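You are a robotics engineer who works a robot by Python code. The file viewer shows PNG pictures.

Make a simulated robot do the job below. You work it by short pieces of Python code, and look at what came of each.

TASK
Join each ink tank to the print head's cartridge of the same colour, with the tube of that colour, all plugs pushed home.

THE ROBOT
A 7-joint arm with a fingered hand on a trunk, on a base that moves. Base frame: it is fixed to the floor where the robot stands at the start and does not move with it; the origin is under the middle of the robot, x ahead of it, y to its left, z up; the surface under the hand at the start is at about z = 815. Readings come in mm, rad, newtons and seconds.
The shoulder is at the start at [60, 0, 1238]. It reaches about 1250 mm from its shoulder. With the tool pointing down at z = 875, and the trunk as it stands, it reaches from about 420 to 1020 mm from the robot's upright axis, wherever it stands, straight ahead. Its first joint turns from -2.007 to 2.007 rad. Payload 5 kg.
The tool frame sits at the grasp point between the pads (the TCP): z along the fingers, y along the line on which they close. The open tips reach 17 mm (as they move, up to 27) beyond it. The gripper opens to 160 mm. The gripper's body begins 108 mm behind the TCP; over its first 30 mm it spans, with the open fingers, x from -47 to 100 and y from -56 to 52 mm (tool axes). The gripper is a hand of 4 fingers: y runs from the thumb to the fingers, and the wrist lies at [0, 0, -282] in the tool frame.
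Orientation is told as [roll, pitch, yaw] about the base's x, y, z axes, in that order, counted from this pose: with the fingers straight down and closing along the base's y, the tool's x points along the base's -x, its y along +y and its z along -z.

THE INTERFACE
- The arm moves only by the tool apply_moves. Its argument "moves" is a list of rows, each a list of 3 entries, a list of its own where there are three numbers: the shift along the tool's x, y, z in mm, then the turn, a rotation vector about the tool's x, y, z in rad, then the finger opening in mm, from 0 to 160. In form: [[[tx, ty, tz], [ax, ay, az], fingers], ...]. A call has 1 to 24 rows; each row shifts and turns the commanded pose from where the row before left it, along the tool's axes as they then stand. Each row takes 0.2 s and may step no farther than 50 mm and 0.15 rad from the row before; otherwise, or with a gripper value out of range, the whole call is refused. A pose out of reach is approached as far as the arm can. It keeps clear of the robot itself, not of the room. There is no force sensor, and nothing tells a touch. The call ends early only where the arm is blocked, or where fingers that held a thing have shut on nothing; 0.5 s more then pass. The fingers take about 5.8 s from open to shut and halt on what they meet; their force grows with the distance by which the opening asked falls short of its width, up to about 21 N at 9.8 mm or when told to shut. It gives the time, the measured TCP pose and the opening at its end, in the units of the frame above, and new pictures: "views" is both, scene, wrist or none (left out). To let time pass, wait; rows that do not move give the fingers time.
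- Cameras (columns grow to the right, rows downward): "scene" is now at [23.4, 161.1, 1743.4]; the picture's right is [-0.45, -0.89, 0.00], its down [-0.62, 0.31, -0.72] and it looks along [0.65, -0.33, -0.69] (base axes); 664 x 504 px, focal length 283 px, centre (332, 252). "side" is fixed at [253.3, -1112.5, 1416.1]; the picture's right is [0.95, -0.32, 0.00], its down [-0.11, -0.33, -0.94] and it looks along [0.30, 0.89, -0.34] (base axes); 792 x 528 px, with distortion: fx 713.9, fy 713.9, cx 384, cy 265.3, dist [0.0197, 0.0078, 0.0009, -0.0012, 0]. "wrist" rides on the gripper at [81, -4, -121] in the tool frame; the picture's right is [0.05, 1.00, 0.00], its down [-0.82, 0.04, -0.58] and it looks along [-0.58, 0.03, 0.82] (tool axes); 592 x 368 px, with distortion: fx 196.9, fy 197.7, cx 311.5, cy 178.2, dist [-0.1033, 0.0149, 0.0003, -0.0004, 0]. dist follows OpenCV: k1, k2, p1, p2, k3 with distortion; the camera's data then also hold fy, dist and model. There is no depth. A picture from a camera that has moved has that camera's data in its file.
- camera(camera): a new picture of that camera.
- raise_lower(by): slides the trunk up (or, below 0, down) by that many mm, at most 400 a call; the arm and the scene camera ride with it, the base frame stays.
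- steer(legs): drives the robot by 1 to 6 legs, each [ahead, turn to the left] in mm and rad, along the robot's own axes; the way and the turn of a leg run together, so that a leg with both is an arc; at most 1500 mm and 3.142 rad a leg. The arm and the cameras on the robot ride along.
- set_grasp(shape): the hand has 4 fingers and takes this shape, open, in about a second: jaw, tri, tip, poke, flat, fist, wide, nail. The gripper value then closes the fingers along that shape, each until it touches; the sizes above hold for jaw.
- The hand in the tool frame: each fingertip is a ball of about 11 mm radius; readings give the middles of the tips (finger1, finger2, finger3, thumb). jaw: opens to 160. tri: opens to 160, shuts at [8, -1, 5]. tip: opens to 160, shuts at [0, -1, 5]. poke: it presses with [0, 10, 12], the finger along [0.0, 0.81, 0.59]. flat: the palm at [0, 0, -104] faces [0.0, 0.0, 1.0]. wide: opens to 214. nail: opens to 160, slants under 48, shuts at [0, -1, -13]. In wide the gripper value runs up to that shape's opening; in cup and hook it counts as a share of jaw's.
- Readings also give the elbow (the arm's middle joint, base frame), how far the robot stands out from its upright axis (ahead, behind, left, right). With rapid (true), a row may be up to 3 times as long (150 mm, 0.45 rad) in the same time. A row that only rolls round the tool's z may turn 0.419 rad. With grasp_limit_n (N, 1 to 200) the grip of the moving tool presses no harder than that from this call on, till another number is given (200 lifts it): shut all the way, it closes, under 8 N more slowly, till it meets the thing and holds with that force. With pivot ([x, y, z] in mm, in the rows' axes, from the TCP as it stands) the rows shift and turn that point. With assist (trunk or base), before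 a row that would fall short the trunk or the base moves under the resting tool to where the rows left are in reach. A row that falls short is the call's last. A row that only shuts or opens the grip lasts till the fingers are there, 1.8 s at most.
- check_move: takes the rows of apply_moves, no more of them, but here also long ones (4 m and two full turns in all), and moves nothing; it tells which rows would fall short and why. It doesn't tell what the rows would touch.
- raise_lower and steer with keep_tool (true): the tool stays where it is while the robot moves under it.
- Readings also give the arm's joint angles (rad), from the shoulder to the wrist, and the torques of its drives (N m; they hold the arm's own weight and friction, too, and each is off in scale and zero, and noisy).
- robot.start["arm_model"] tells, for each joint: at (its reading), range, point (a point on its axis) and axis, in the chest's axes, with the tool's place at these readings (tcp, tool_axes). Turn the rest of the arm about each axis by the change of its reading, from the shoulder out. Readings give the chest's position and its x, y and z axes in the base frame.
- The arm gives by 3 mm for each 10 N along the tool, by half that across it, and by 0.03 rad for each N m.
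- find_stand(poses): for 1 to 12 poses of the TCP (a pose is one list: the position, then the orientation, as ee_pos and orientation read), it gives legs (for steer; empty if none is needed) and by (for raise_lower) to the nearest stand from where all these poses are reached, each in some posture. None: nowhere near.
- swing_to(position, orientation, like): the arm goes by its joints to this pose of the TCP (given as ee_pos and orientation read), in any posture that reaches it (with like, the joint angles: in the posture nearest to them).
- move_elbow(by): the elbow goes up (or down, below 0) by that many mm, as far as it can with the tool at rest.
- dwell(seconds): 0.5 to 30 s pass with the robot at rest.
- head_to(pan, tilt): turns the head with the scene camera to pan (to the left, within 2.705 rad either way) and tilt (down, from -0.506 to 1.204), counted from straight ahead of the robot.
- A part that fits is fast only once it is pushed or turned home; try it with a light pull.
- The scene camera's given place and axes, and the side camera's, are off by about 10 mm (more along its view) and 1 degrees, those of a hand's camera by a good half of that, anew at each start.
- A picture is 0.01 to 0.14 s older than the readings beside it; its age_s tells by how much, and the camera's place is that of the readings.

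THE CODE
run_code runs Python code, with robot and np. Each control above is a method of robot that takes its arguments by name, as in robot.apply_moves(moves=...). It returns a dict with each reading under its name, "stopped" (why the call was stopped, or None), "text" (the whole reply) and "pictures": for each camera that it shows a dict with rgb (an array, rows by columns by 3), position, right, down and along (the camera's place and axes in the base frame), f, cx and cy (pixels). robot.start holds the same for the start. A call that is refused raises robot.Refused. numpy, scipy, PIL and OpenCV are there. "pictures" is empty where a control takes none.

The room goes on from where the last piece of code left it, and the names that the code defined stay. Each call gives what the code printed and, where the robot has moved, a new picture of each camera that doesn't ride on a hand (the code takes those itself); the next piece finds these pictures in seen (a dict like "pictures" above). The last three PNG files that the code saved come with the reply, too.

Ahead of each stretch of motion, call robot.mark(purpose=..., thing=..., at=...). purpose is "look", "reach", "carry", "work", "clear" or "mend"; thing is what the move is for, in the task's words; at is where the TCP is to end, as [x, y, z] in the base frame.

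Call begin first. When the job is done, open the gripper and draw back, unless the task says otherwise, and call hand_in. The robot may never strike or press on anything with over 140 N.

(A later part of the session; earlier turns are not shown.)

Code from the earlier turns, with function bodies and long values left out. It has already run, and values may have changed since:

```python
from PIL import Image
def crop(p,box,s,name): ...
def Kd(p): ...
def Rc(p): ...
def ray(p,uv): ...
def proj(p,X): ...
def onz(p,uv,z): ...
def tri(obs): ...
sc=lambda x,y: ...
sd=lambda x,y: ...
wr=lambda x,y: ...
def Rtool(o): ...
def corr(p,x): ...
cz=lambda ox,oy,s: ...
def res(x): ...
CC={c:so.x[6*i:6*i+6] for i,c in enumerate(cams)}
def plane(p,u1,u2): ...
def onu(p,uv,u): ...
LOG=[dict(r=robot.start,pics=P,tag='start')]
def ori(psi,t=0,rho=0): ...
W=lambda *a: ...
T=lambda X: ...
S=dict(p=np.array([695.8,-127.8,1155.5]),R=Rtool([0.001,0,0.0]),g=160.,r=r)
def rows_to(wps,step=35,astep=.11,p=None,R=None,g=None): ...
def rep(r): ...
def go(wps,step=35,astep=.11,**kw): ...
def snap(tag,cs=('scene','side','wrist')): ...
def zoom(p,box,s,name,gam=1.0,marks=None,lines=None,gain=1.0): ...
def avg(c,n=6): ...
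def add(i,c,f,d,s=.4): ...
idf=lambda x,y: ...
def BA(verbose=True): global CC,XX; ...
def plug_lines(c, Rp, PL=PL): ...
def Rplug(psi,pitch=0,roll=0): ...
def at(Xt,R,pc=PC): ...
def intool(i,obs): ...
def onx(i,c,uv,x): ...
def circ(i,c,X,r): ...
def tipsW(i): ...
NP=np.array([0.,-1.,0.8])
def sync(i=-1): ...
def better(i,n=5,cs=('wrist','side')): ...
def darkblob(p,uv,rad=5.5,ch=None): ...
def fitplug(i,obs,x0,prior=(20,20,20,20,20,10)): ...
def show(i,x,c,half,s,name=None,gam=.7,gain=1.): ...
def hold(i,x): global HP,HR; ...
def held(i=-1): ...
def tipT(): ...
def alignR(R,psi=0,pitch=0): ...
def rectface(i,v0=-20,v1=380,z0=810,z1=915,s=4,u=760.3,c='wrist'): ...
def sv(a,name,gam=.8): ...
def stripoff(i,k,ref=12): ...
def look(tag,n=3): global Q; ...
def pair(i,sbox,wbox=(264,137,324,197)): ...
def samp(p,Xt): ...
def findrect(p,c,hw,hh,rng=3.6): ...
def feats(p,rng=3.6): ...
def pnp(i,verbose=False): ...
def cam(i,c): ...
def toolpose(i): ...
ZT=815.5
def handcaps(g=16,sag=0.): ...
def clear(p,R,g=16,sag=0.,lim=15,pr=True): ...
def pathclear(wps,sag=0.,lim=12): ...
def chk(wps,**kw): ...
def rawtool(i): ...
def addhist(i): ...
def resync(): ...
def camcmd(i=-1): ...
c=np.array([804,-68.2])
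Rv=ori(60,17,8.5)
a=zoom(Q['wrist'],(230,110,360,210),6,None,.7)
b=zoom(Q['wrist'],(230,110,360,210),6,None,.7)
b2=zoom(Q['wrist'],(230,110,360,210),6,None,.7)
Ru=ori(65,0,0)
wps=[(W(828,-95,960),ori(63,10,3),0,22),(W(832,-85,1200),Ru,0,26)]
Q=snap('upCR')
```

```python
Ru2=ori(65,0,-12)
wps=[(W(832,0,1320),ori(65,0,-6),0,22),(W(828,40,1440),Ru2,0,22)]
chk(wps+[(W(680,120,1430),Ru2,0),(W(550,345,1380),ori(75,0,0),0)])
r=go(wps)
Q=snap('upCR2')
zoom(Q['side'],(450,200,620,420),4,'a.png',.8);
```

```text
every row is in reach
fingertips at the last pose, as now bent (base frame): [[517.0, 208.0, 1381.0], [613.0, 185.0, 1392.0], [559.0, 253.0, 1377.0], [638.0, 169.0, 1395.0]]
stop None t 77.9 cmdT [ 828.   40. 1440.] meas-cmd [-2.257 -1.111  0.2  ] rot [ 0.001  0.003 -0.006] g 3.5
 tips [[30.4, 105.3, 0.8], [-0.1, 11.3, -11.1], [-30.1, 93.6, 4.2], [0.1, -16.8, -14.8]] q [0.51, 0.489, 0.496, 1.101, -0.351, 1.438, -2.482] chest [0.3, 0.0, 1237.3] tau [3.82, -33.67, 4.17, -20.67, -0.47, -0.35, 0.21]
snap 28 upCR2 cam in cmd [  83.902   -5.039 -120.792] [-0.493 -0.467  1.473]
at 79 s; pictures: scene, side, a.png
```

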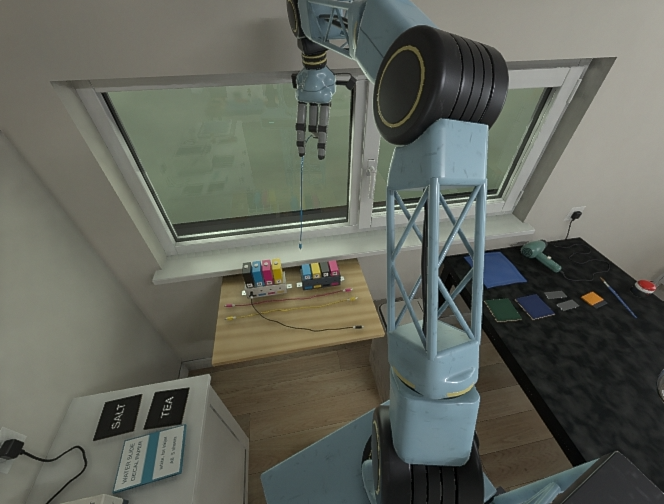

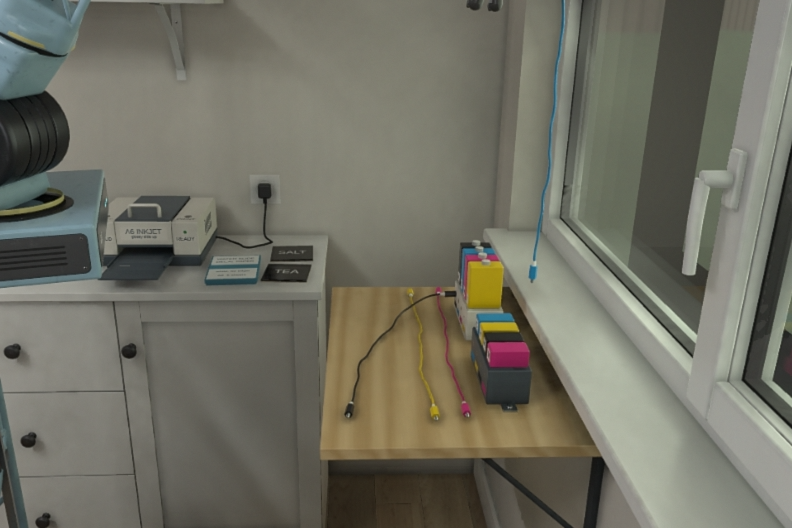

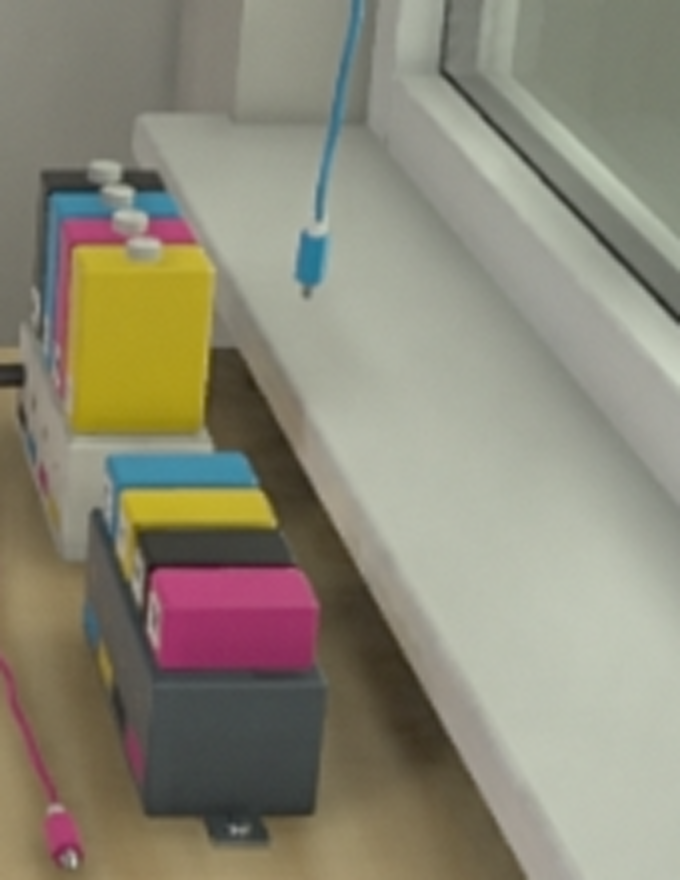

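```python
a4=cz(450,200,4)
X,e=tri([(cam(28,'side'),a4(311,257)),(cam(28,'scene'),(300,245.5))]);print(T(X),e,T(X-S['p']))
for k in range(3):
    q=robot.camera(camera='side')['pictures']['side'];a=q['rgb'][250:300,510:560].astype(int);m=(a[...,2]-a[...,0]>70);ys,xs=np.nonzero(m[15:]);print(xs.mean()+510,ys.mean()+265)
ps=cam(28,'side')
for uv in [(420,300),(400,314),(385,332),(368,352),(358,372),(353,395)]: print(T(onz(ps,uv,818)))
```

```text
[844.631 132.72  997.709] [array([-1.096,  1.174]), array([-0.157, -0.662])] [  16.631   92.72  -442.291]
538.4615384615385 280.12307692307695
538.4615384615385 280.12307692307695
538.439393939394 280.2121212121212
[691.973 400.536 818.   ]
[644.431 328.006 818.   ]
[610.079 243.83  818.   ]
[575.498 160.594 818.   ]
[556.744  86.315 818.   ]
[548.079  10.142 818.   ]
at 82 s; pictures: none, as the robot has not moved
```

```python
Rl=ori(80,0,0)
wps=[(W(800,48,1437),None,0,15),(W(680,130,1410),ori(70,0,-6),0,28),(W(570,305,1335),Rl,0,28),(W(552,335,1310),Rl,0,14)]
chk(wps+[(W(553,330,1275),Rl,0),(W(620,-80,870),ori(88,17,8.5),0),(W(625,-98,820),ori(88,17,8.5),0)])
r=go(wps)
Q=snap('layC')
Q=snap('layC2')
zoom(Q['side'],(300,200,480,400),5,'a.png',.8)
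zoom(Q['scene'],(190,250,340,380),7,'b.png',.8);
```

```text
every row is in reach
fingertips at the last pose, as now bent (base frame): [[463.0, -261.0, 827.0], [562.0, -267.0, 832.0], [494.0, -210.0, 839.0], [589.0, -277.0, 831.0]]
stop None t 86.8 cmdT [ 552.  335. 1310.] meas-cmd [-0.083 -0.387  0.1  ] rot [ 0.001 -0.001 -0.003] g 3.5
 tips [[30.4, 105.3, 0.8], [-0.1, 11.3, -11.1], [-30.1, 93.6, 4.2], [0.1, -16.8, -14.8]] q [0.29, 0.248, 0.689, 1.74, -0.168, 1.211, -2.238] chest [0.1, 0.2, 1237.3] tau [3.97, -23.97, 4.81, -21.05, -0.21, -0.04, 0.2]
snap 29 layC cam in cmd [  82.137   -4.081 -119.4  ] [-0.491 -0.47   1.469]
snap 30 layC2 cam in cmd [  82.137   -4.081 -119.4  ] [-0.491 -0.47   1.469]
at 90 s; pictures: scene, side, a.png, b.png
```

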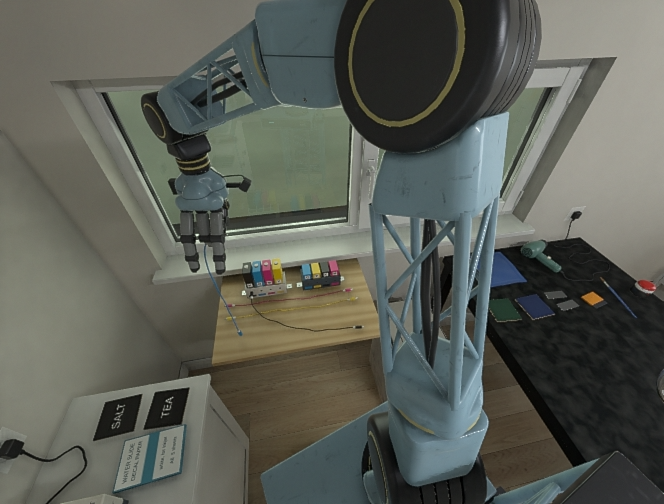

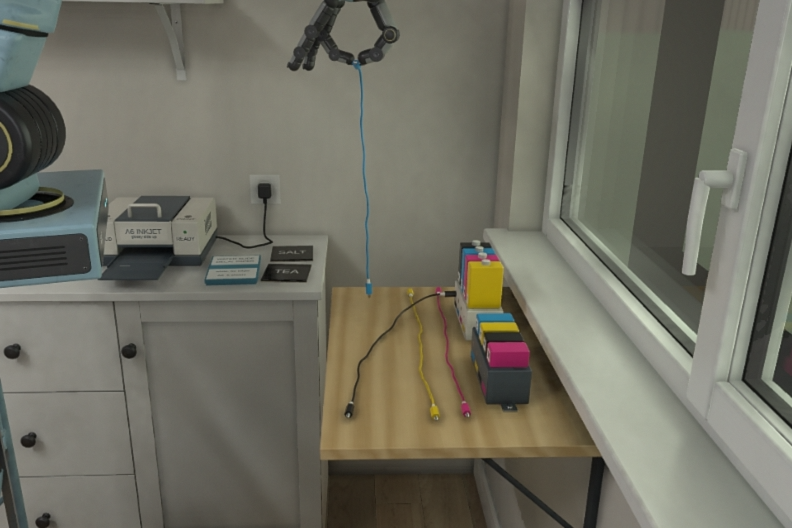

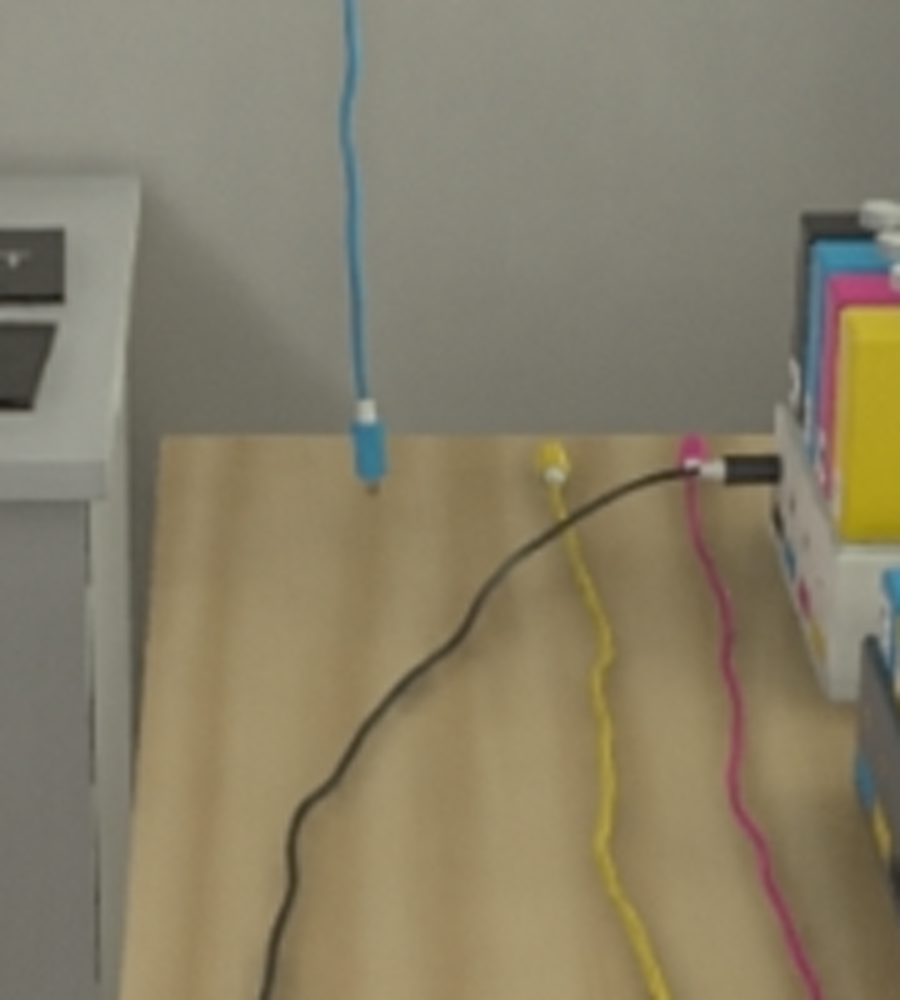

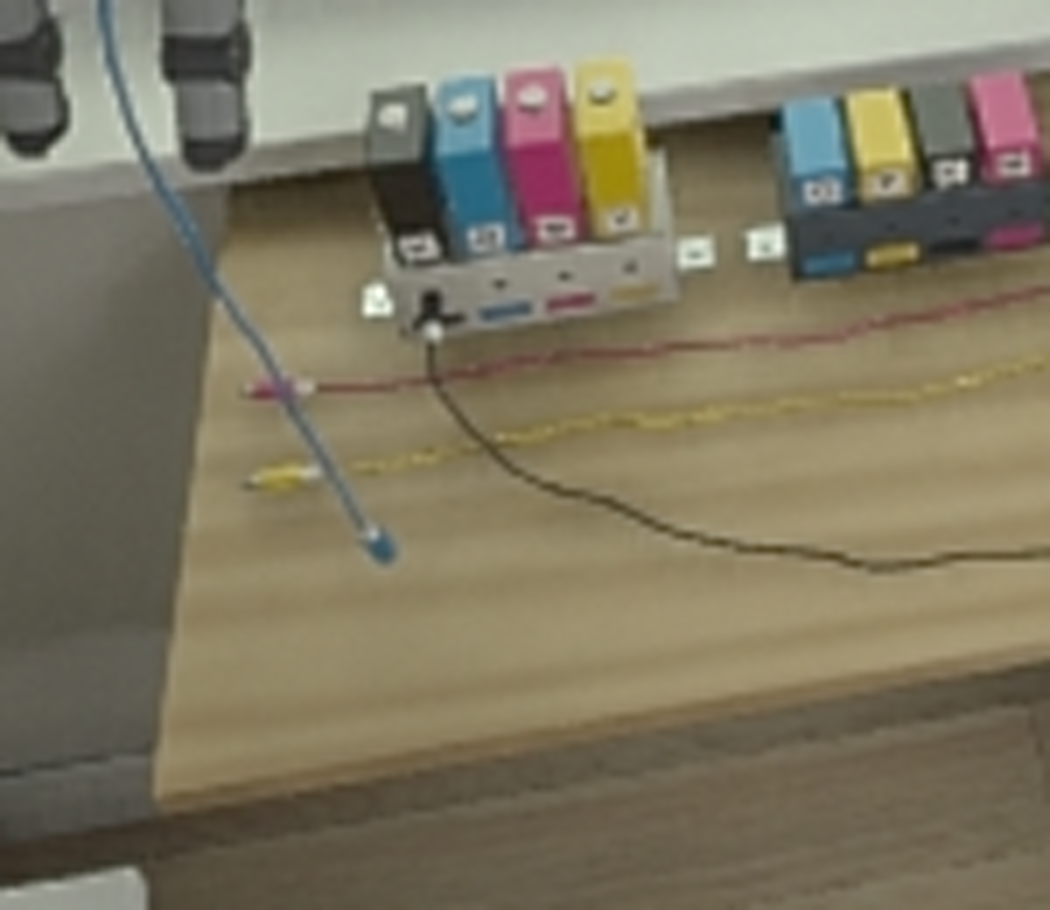

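```python
X,e=tri([(cam(30,'side'),cz(300,200,5)(369,450)),(cam(30,'scene'),cz(190,250,7)(381,548))]);print(T(X),e)
X,e=tri([(corr(seen['side'],CC['side']),(368.5,288.5)),(corr(seen['scene'],CC['scene']),(239.5,332.5))]);print(T(X),e)
ims=[]
for k in range(4):
    q=robot.camera(camera='scene')['pictures']['scene'];q2=robot.camera(camera='side')['pictures']['side']
    ims.append(np.vstack([zoom(q,(215,305,265,355),7,None,.8),zoom(q2,(340,260,390,310),7,None,.8)]))
Image.fromarray(np.hstack(ims)).save('a.png')
```

```text
[591.943 371.378 855.594] [array([ 0.66 , -0.533]), array([0.155, 0.47 ])]
[581.06  388.154 849.858] [array([ 0.034, -0.027]), array([0.008, 0.025])]
at 92 s; pictures: a.png
```

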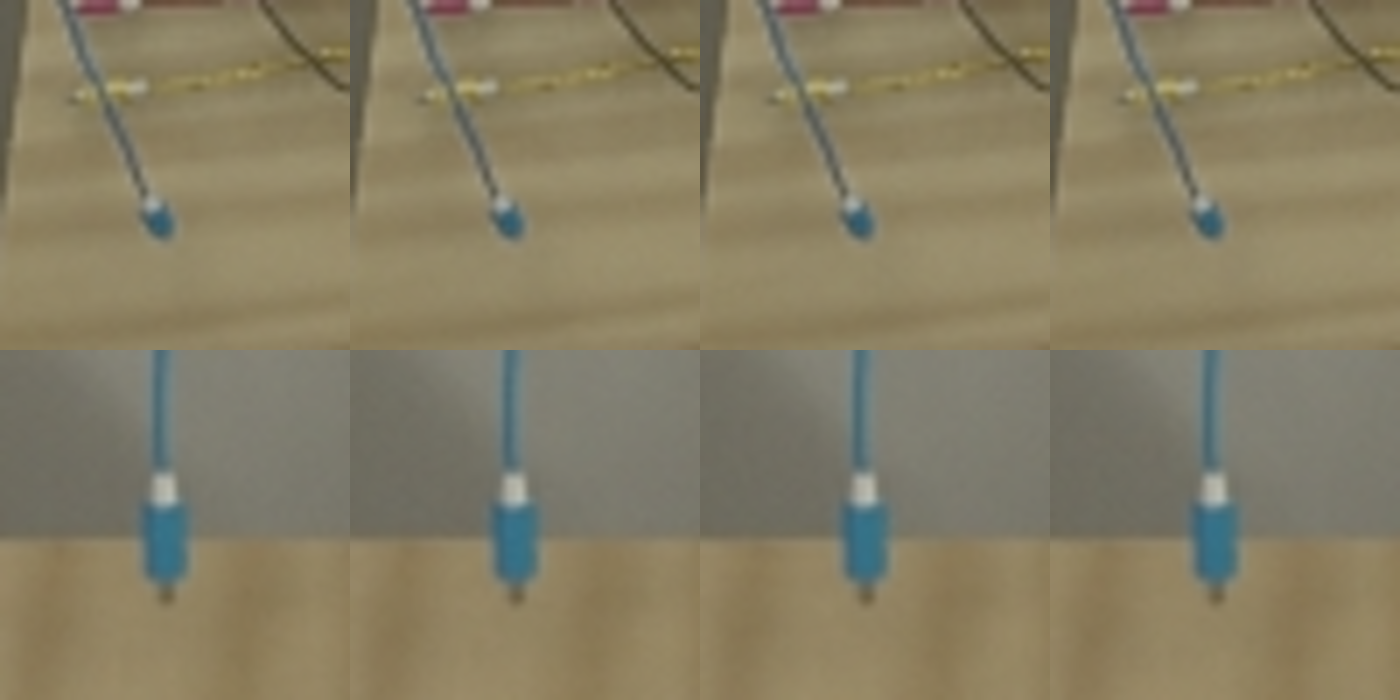

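```python
Rl2=ori(86,17,8.5)
wps=[(W(548,333,1294),Rl,0,8),(W(550,265,1280),Rl,0,18),(W(565,120,1165),ori(82,4,2),0,28),(W(603,-40,985),ori(85,12,6),0,28),(W(621,-92,865),Rl2,0,22)]
chk(wps)
r=go(wps)
Q=snap('layC3');addhist(len(LOG)-1);resync()
zoom(Q['wrist'],(0,0,592,368),2,'a.png',.8)
zoom(Q['scene'],(200,250,400,380),6,'b.png',.8);
```

```text
every row is in reach
fingertips at the last pose, as now bent (base frame): [[461.0, -250.0, 871.0], [560.0, -259.0, 876.0], [494.0, -200.0, 883.0], [587.0, -270.0, 875.0]]
stop None t 99.1 cmdT [621. -92. 865.] meas-cmd [-1.111  0.332 -2.4  ] rot [ 0.005 -0.004 -0.003] g 3.5
 tips [[30.4, 105.3, 0.8], [-0.1, 11.3, -11.1], [-30.1, 93.6, 4.2], [0.1, -16.8, -14.8]] q [1.223, 1.087, 0.836, 1.883, -0.714, 0.764, -2.8] chest [-0.4, -0.9, 1238.0] tau [3.93, -36.77, 12.91, -9.46, 0.09, 0.24, 0.2]
snap 31 layC3 cam in cmd [  82.487   -3.53  -118.602] [-0.491 -0.473  1.466]
resync [-0.17   0.031 -0.524] [ 0.001 -0.001 -0.   ] rms 0.91
at 99 s; pictures: scene, side, a.png, b.png
```

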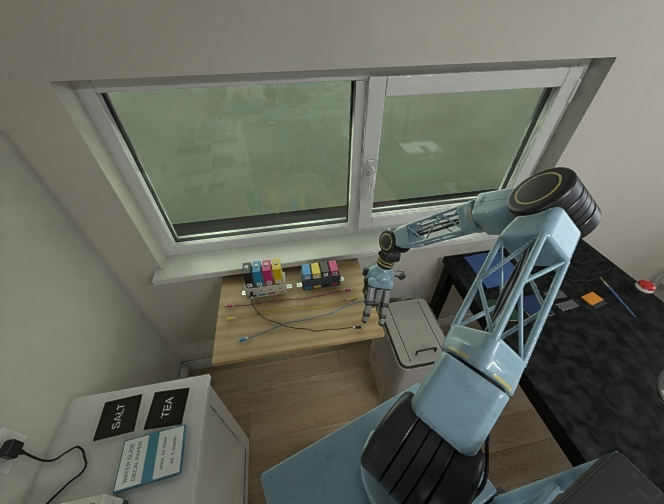

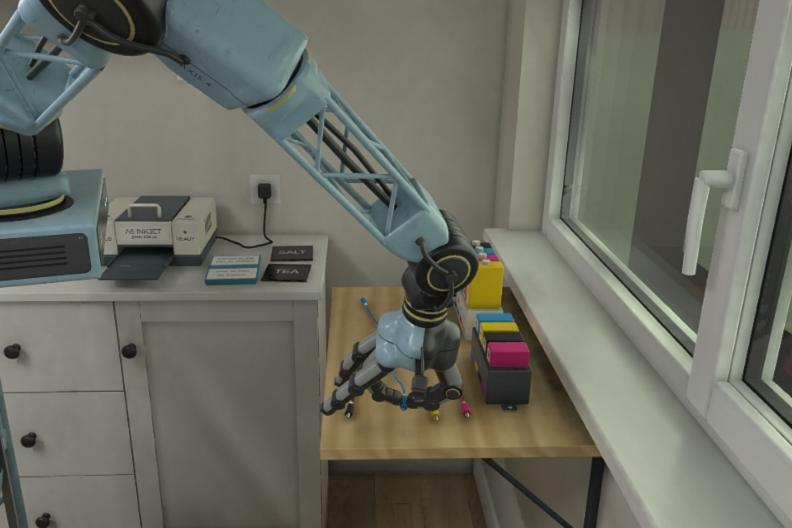

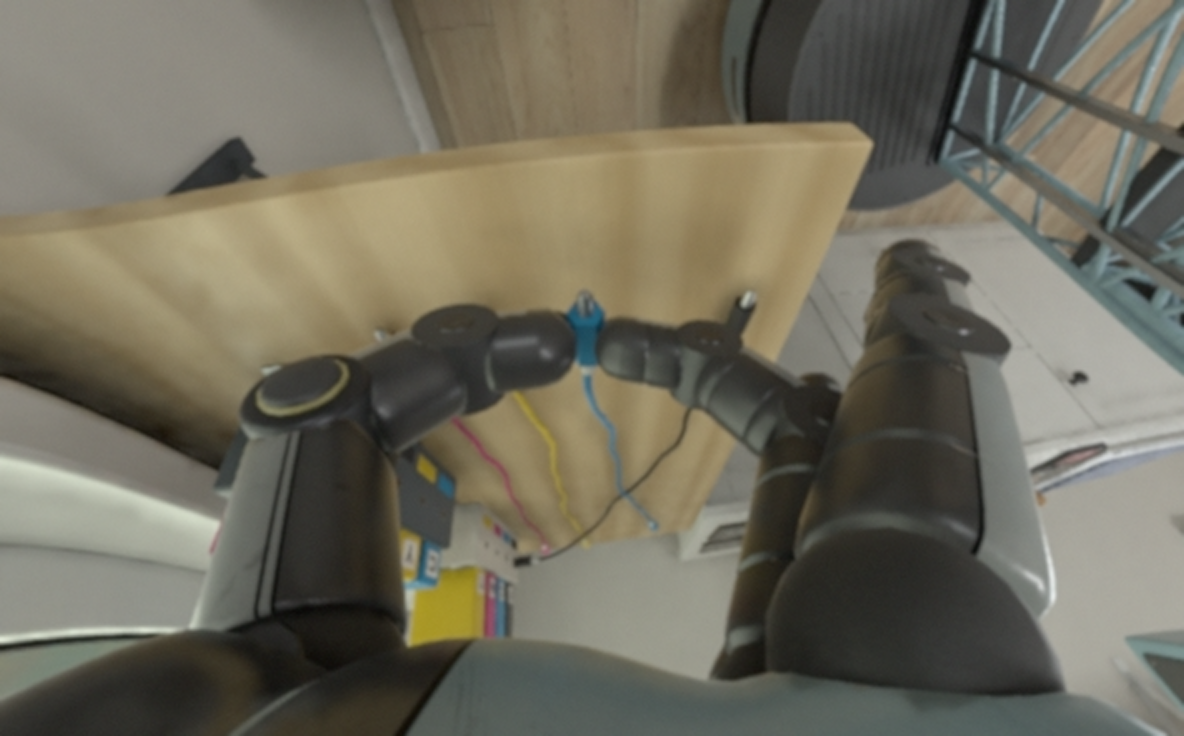

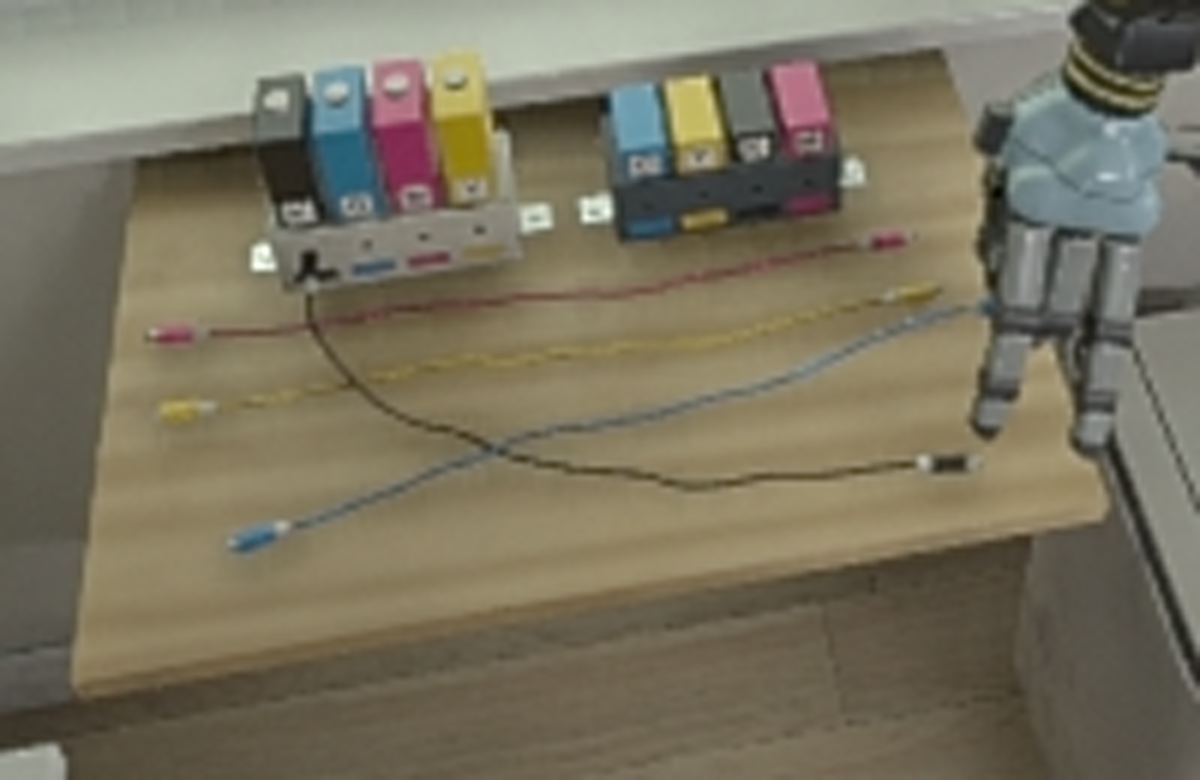

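```python
s6=cz(200,250,6);pS=cam(31,'scene')
A=T(onz(pS,s6(282,527),821));B=T(onz(pS,s6(230,546),821));cL=T(onz(pS,s6(255,537),821));psi=np.degrees(np.arctan2(*(B-A)[1::-1]));print(A,B,cL,psi)
wps=[(at([621,-96,ZT+18],Rl2,NP),Rl2,0,16),(at([621,-96,ZT+3.6],Rl2,NP),Rl2,0,6)]
pathclear(wps,1)
r=go(wps)
robot.mark(purpose='clear',thing='cyan tube, right plug',at=list(S['p']+[0,0,30]))
r=go([(S['p'],None,18),(S['p']+[0,0,30],None,18,12)])
R=ori(psi,45,5)
d=np.array([np.cos(np.radians(psi)),np.sin(np.radians(psi)),0])
robot.mark(purpose='reach',thing='cyan tube, plug for the tank',at=list(W(cL-9*d)))
wps=[(W(590,100,920),ori(92,35,6),16),(at(cL-22*d+[0,0,38],R,NP),R,16)]
pathclear(wps);chk(wps)
r=go(wps,step=34)
Q=snap('aboveCL');i=len(LOG)-1;addhist(i);resync()
zoom(Q['wrist'],(230,70,370,190),8,'a.png',.8)
zoom(Q['side'],(320,280,540,460),5,'b.png',.8);
```

```text
[575.775 369.311 821.   ] [568.609 399.693 821.   ] [571.946 385.149 821.   ] 103.27069112311221
[620. -96. 834.] {}
[620. -96. 820.] {'table:f10': 0.2, 'table:th1': 2.8, 'table:th0': 2.8, 'table:f20': 7.2, 'kR:f30': 11.8}
stop None t 100.8 cmdT [620.11  -96.172 820.004] meas-cmd [-0.72   1.549 -0.004] rot [ 0.002 -0.007 -0.004] g 3.6
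 tips [[30.4, 105.3, 0.8], [-0.1, 11.3, -11.1], [-30.1, 93.6, 4.2], [0.1, -16.8, -14.8]] q [1.199, 1.145, 0.785, 1.859, -0.754, 0.719, -2.8] chest [-0.6, -1.1, 1238.1] tau [3.31, -36.95, 12.05, -8.06, 0.1, 0.2, 0.19]
stop None t 103.0 cmdT [620.11  -96.172 850.004] meas-cmd [-0.5    1.509  0.196] rot [ 0.002 -0.007 -0.004] g 18.1
 tips [[29.7, 123.4, -13.2], [0.2, 20.3, -10.9], [-31.1, 124.9, -14.8], [-0.7, -22.7, -14.1]] q [1.218, 1.101, 0.817, 1.878, -0.726, 0.749, -2.803] chest [-0.6, -1.0, 1238.0] tau [3.53, -36.12, 15.33, -8.42, 0.29, 0.16, 0.04]
[590. 100. 920.] {}
[576. 363. 860.] {}
every row is in reach
fingertips at the last pose, as now bent (base frame): [[529.0, 166.0, 860.0], [634.0, 183.0, 871.0], [533.0, 207.0, 904.0], [676.0, 179.0, 869.0]]
stop None t 106.6 cmdT [576.204 362.969 859.651] meas-cmd [-0.629  3.251  2.149] rot [0.005 0.001 0.001] g 15.8
 tips [[30.3, 124.0, -14.5], [0.0, 18.2, -12.4], [-31.1, 124.9, -14.8], [-1.1, -21.2, -15.1]] q [0.815, 1.426, 1.066, 1.904, -0.703, 0.503, -2.681] chest [-0.8, -1.0, 1238.0] tau [2.33, -35.65, 18.35, -3.1, 0.42, -0.48, 0.27]
snap 32 aboveCL cam in cmd [  79.58    -4.003 -120.888] [-0.495 -0.467  1.464]
resync [-0.119  0.25   0.514] [0.001 0.    0.   ] rms 0.96
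at 107 s; pictures: scene, side, a.png, b.png
```

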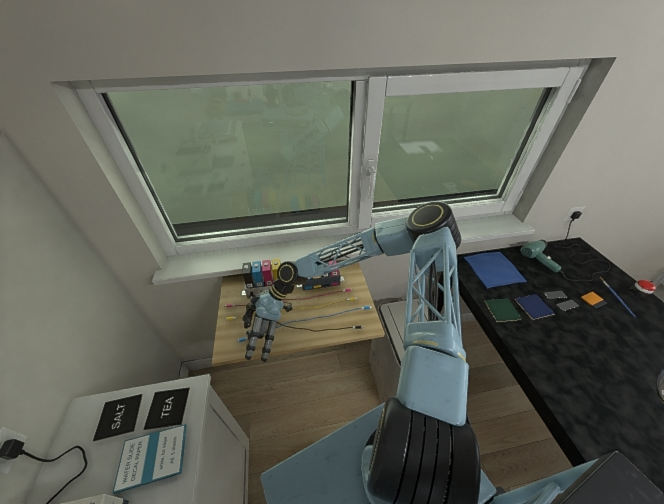

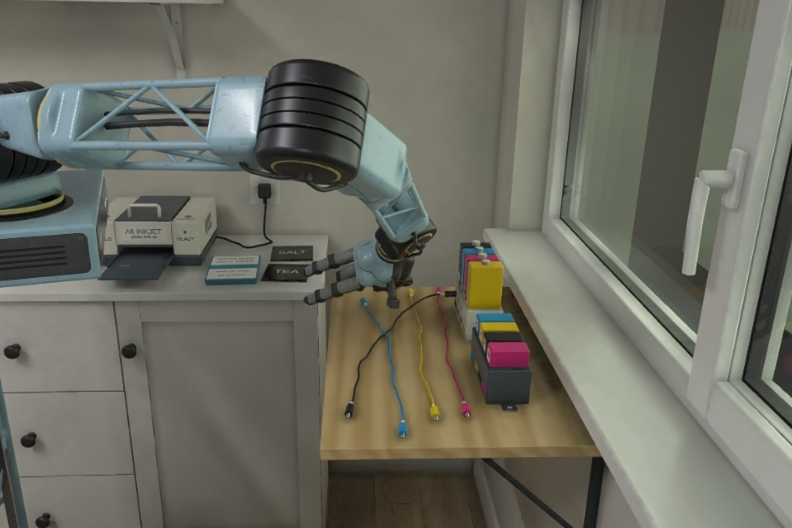

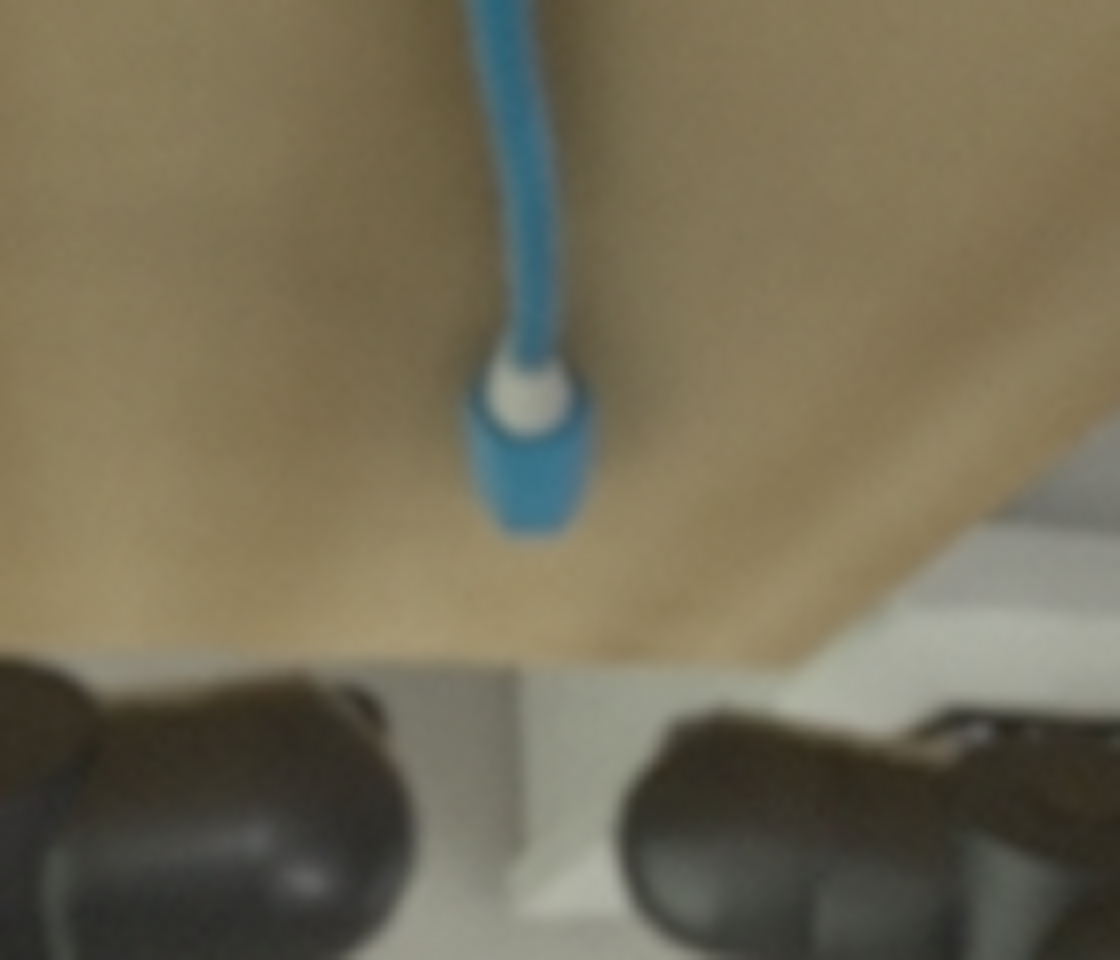

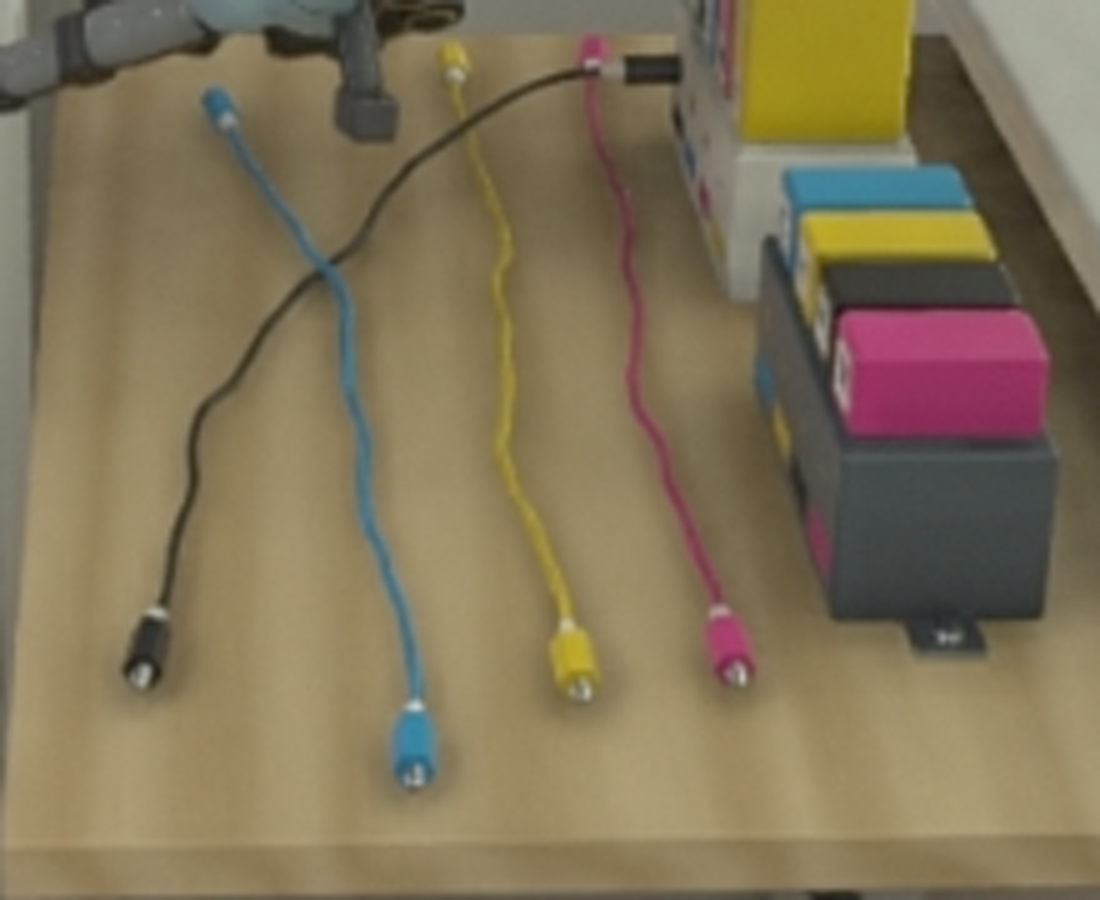

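```python
def lying(p,rc,ft,z=ZT+5.5):
    A=T(onz(p,rc,z));B=T(onz(p,ft,z+5.5));d=(B-A)*[1,1,0];L=np.linalg.norm(d);d/=L
    c=(A+B)/2;c[2]=z;psi=np.degrees(np.arctan2(d[1],d[0]));print('lying',c,psi,L);return c,psi,d
z8=cz(230,70,8)
c,psi,d=lying(camcmd(),z8(530,398),z8(530,537));lying(cam(i,'wrist'),z8(530,398),z8(530,537))
s5=cz(320,280,5);print(T(onz(cam(i,'side'),s5(219,105),821)))
# black reference in the tool frame
print('black in tool',HP)
```

```text
lying [571.323 384.17  821.   ] 100.57567968012751 23.433501938207687
lying [570.151 387.275 821.   ] 100.85988089457528 24.06586967953837
[570.271 391.344 821.   ]
black in tool [-6.82  -2.64   7.048]
at 107 s; pictures: none, as the robot has not moved
```

```python
NP=np.array([0,-2.3,0.8])
c=np.array([570.8,386,821.]);R=ori(100.7,45,5)
wps=[(at(c-9*d+[0,0,16],R,NP),R,16,14),(at(c-7.8*d+[0,0,-.3],R,NP),R,16,6)]
pathclear(wps)
r=go(wps)
i=look('downCL',1);addhist(i)
WB=(260,130,330,190)
Image.fromarray(np.hstack([zoom(LOG[j]['pics']['wrist'],WB,10,None,.7) for j in (8,i)])).save('a.png')
```

```text
[570. 376. 838.] {}
[570. 377. 821.] {'table:th1': 1.7, 'table:th0': 1.7, 'table:f20': 5.5, 'table:f21': 11.6}
stop None t 108.1 cmdT [570.134 377.36  821.464] meas-cmd [-0.978 -0.088  0.436] rot [0.006 0.003 0.002] g 15.8
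 tips [[30.3, 124.0, -14.5], [0.0, 18.2, -12.4], [-31.1, 124.9, -14.8], [-1.1, -21.2, -15.1]] q [0.777, 1.457, 1.005, 1.899, -0.733, 0.407, -2.648] chest [-0.5, -1.1, 1238.0] tau [2.92, -35.76, 17.52, -1.78, 0.57, -0.52, 0.45]
snap 33 downCL cam in cmd [  81.397   -4.239 -120.728] [-0.498 -0.469  1.466]
at 108 s; pictures: scene, side, a.png
```

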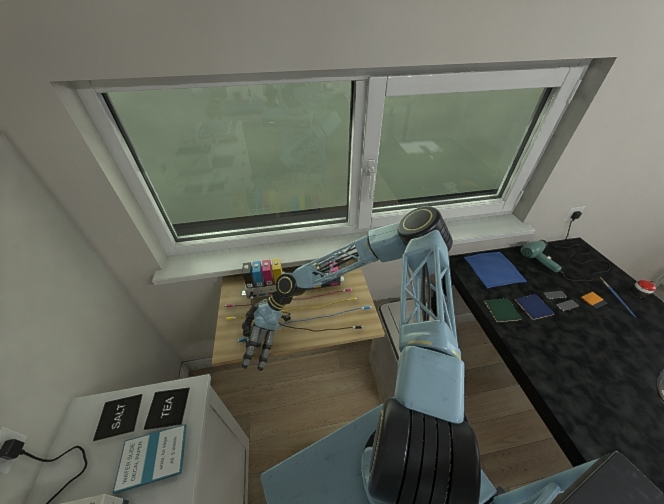

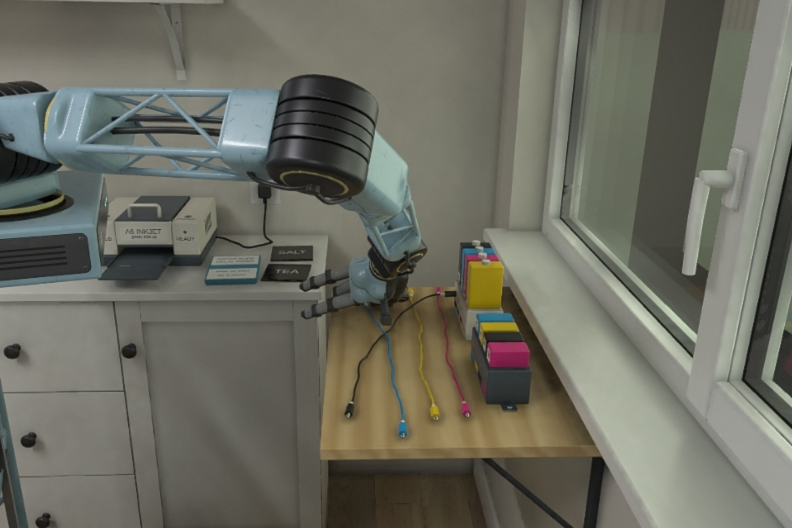

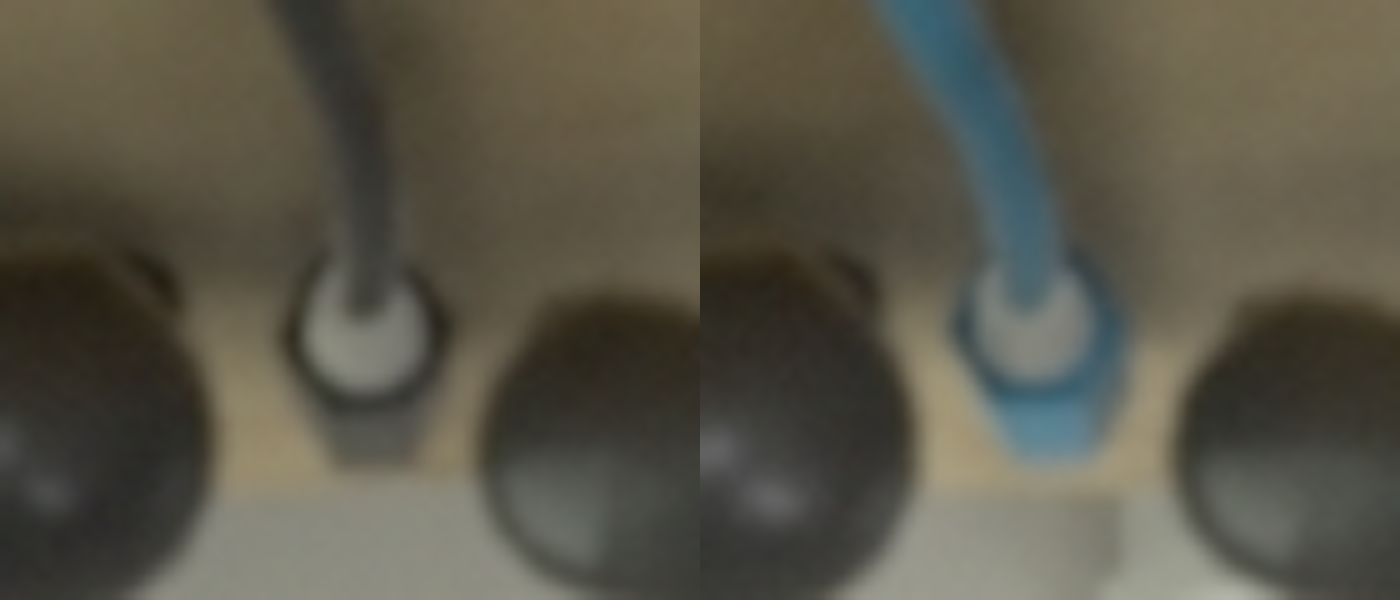

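```python
def grab(tag,thing,to):
    r=go([(S['p'],None,0),(S['p'],None,0)],grasp_limit_n=8)
    j1=look('shut'+tag,1)
    robot.mark(purpose='carry',thing=thing,at=list(W(to)))
    r=go([(S['p']+[0,0,18],None,0,6)])
    j2=look('lift'+tag,1)
    Image.fromarray(np.hstack([zoom(LOG[j]['pics']['wrist'],WB,10,None,.7) for j in (j1,j2)])).save('a.png')
grab('CL','cyan tube, plug for the tank',[740,312.5,855])
```

```text
stop None t 109.8 cmdT [570.134 377.36  821.464] meas-cmd [-1.074 -0.116  0.436] rot [0.006 0.003 0.003] g 4.6
 tips [[30.1, 106.5, -2.8], [0.2, 12.9, -12.0], [-29.9, 107.3, -2.5], [-0.2, -15.8, -13.8]] q [0.777, 1.456, 1.005, 1.899, -0.733, 0.407, -2.648] chest [-0.4, -1.0, 1238.0] tau [3.31, -36.09, 18.04, -2.93, 0.39, -0.52, 0.24]
snap 34 shutCL cam in cmd [  81.339   -4.131 -120.799] [-0.497 -0.468  1.467]
stop None t 110.9 cmdT [570.134 377.36  839.464] meas-cmd [-0.06   0.698  1.036] rot [0.006 0.003 0.003] g 4.5
 tips [[29.6, 98.2, 3.7], [0.2, 12.9, -12.0], [-29.9, 97.3, 3.9], [-0.2, -15.8, -13.8]] q [0.782, 1.431, 1.023, 1.915, -0.724, 0.415, -2.632] chest [-0.3, -1.0, 1238.0] tau [4.07, -35.35, 18.93, -3.86, 0.52, -0.42, 0.27]
snap 35 liftCL cam in cmd [  80.605   -4.843 -120.863] [-0.497 -0.467  1.466]
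at 111 s; pictures: scene, side, a.png
```

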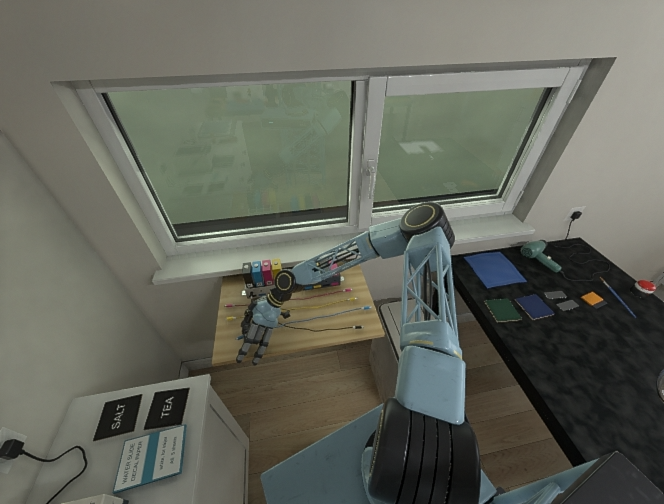

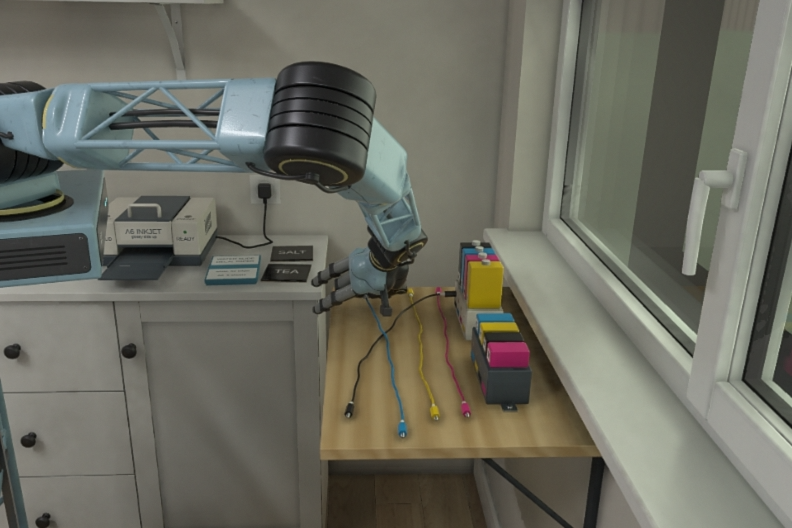

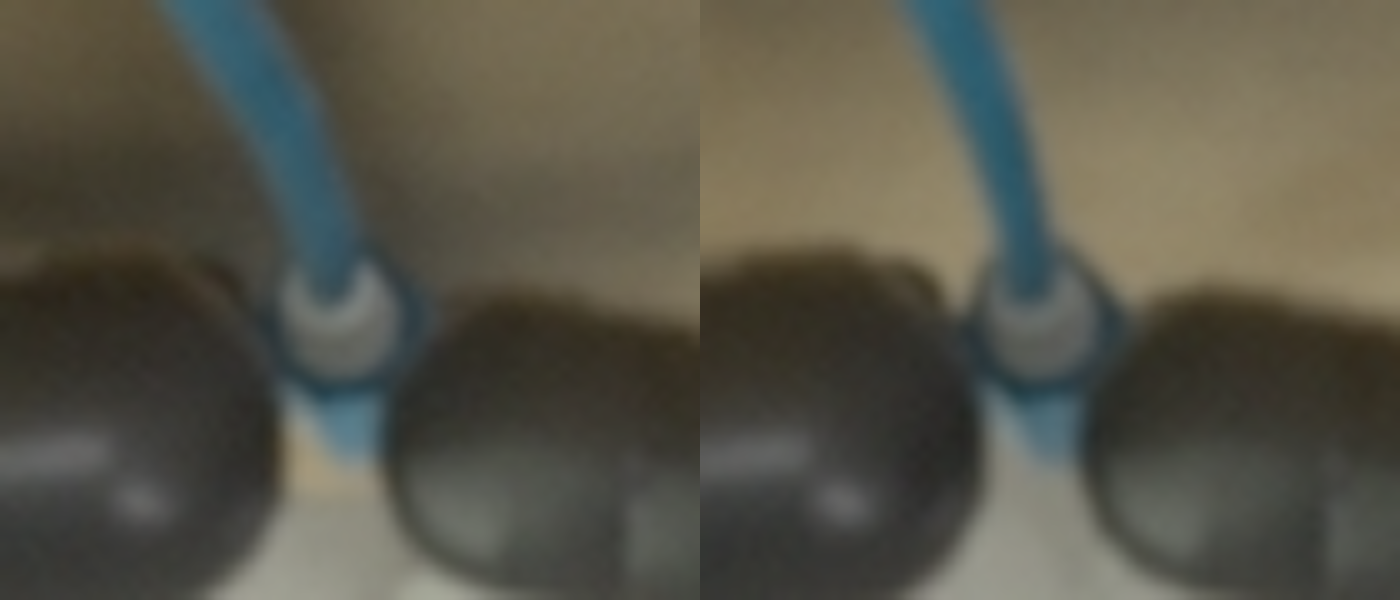

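```python
R1=ori(60,45,8);R2=ori(-3,45,14)
wps=[(at([625,350,888],R1,NP),R1,0),(at([700,314,878],R2,NP),R2,0),(at([716,312.5,861],R2,NP),R2,0,10)]
pathclear(wps,1);chk(wps)
r=go(wps,step=20,astep=.1,grasp_limit_n=200)
i=look('preCT',5);addhist(i);resync();pnp(i,True)
def views(i,name='a.png'):
    tp,tR=toolpose(i);m=np.round(proj(cam(i,'side'),tp+tR@NP+W(10,0,0))).astype(int)
    global SB,wz,sz
    SB=(m[0]-16,m[1]-16,m[0]+16,m[1]+16);wb=(277,149,309,181)
    wz=cz(277,149,22);sz=(lambda f:(lambda x,y:f(x-704,y)))(cz(SB[0],SB[1],22))
    Image.fromarray(np.hstack([zoom(LOG[i]['pics']['wrist'],wb,22,None,.7,gain=1.6),zoom(LOG[i]['pics']['side'],SB,22,None,.8,gain=1.2)])).save(name)
    print('NP',T(tp+tR@NP),'cmd',T(S['p']+S['R']@NP))
views(i)
zoom(Q['wrist'],(0,0,592,368),2,'b.png',.8);
```

```text
[623. 351. 889.] {}
[700. 316. 879.] {}
[716. 315. 862.] {}
every row is in reach
fingertips at the last pose, as now bent (base frame): [[790.0, 206.0, 864.0], [770.0, 116.0, 874.0], [827.0, 182.0, 905.0], [759.0, 91.0, 869.0]]
STOPPED time_s: 112.2
ee_pos: [678.4, 182.0, 870.6]
orientation: [0.173, -0.792, 0.935]
gripper_width: 0.0
shape: nail
fingertips: [[29.3, 88.8, 7.1], [0.1, 6.4, -14.7], [-29.6, 90.6, 7.0], [-0.1, -12.4, -15.0]]
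joint angles: [0.738, 1.215, 0.871, 2.065, -0.614, -0.007, -2.325]
joint torques: [3.71, -34.77, 15.33, -5.76, -0.1, -0.8, 0.31]
elbow: [439.0, -296.6, 1385.0]
joints allow a turn about the tool's z of: [6.283, -2.793]
trunk travel left (down, up): [-593.0, 397.0]
robot x, y, heading: [1.3, 0.4, 0.0]
stands out: [743.0, 310.0, 350.0, 391.0]
chest position: [-0.5, -0.7, 1237.9]
chest axes: [[1.0, 0.0, 0.0], [0.0, 1.0, -0.0002], [0.0, 0.0002, 1.0]]
head pan, tilt: [-0.468, 0.763]
stopped in row 5: the held thing left the tool; the commanded pose is now the measured one
stop stopped in row 5: the held thing left the tool; the commanded pose is now the measured one t 112.2 cmdT [715.545 314.622 862.105] meas-cmd [-114.302   48.5      8.495] rot [-0.098 -0.092  1.388] g 0.0
 tips [[29.3, 88.8, 7.1], [0.1, 6.4, -14.7], [-29.6, 90.6, 7.0], [-0.1, -12.4, -15.0]] q [0.738, 1.215, 0.871, 2.065, -0.614, -0.007, -2.325] chest [-0.5, -0.7, 1237.9] tau [3.71, -34.77, 15.33, -5.76, -0.1, -0.8, 0.31]
snap 36 preCT cam in cmd [  54.404  -89.879 -134.914] [-1.042  0.64   0.617]
resync [-28.985   6.481   0.334] [-0.003 -0.008  0.091] rms 45.69
pnp 36 4 rms px 0.1 cam [566.63  228.482 901.697] [ 1.499  0.262 -1.22   0.003  0.    -0.011]
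{'stC': [-0.0, -0.04], 'ltC': [-0.05, -0.05], 'stK': [-0.13, 0.04], 'ltK': [0.23, 0.07]}
NP [602.623 361.028 869.121] cmd [687.216 319.028 861.346]
at 112 s; pictures: scene, side, a.png, b.png
```

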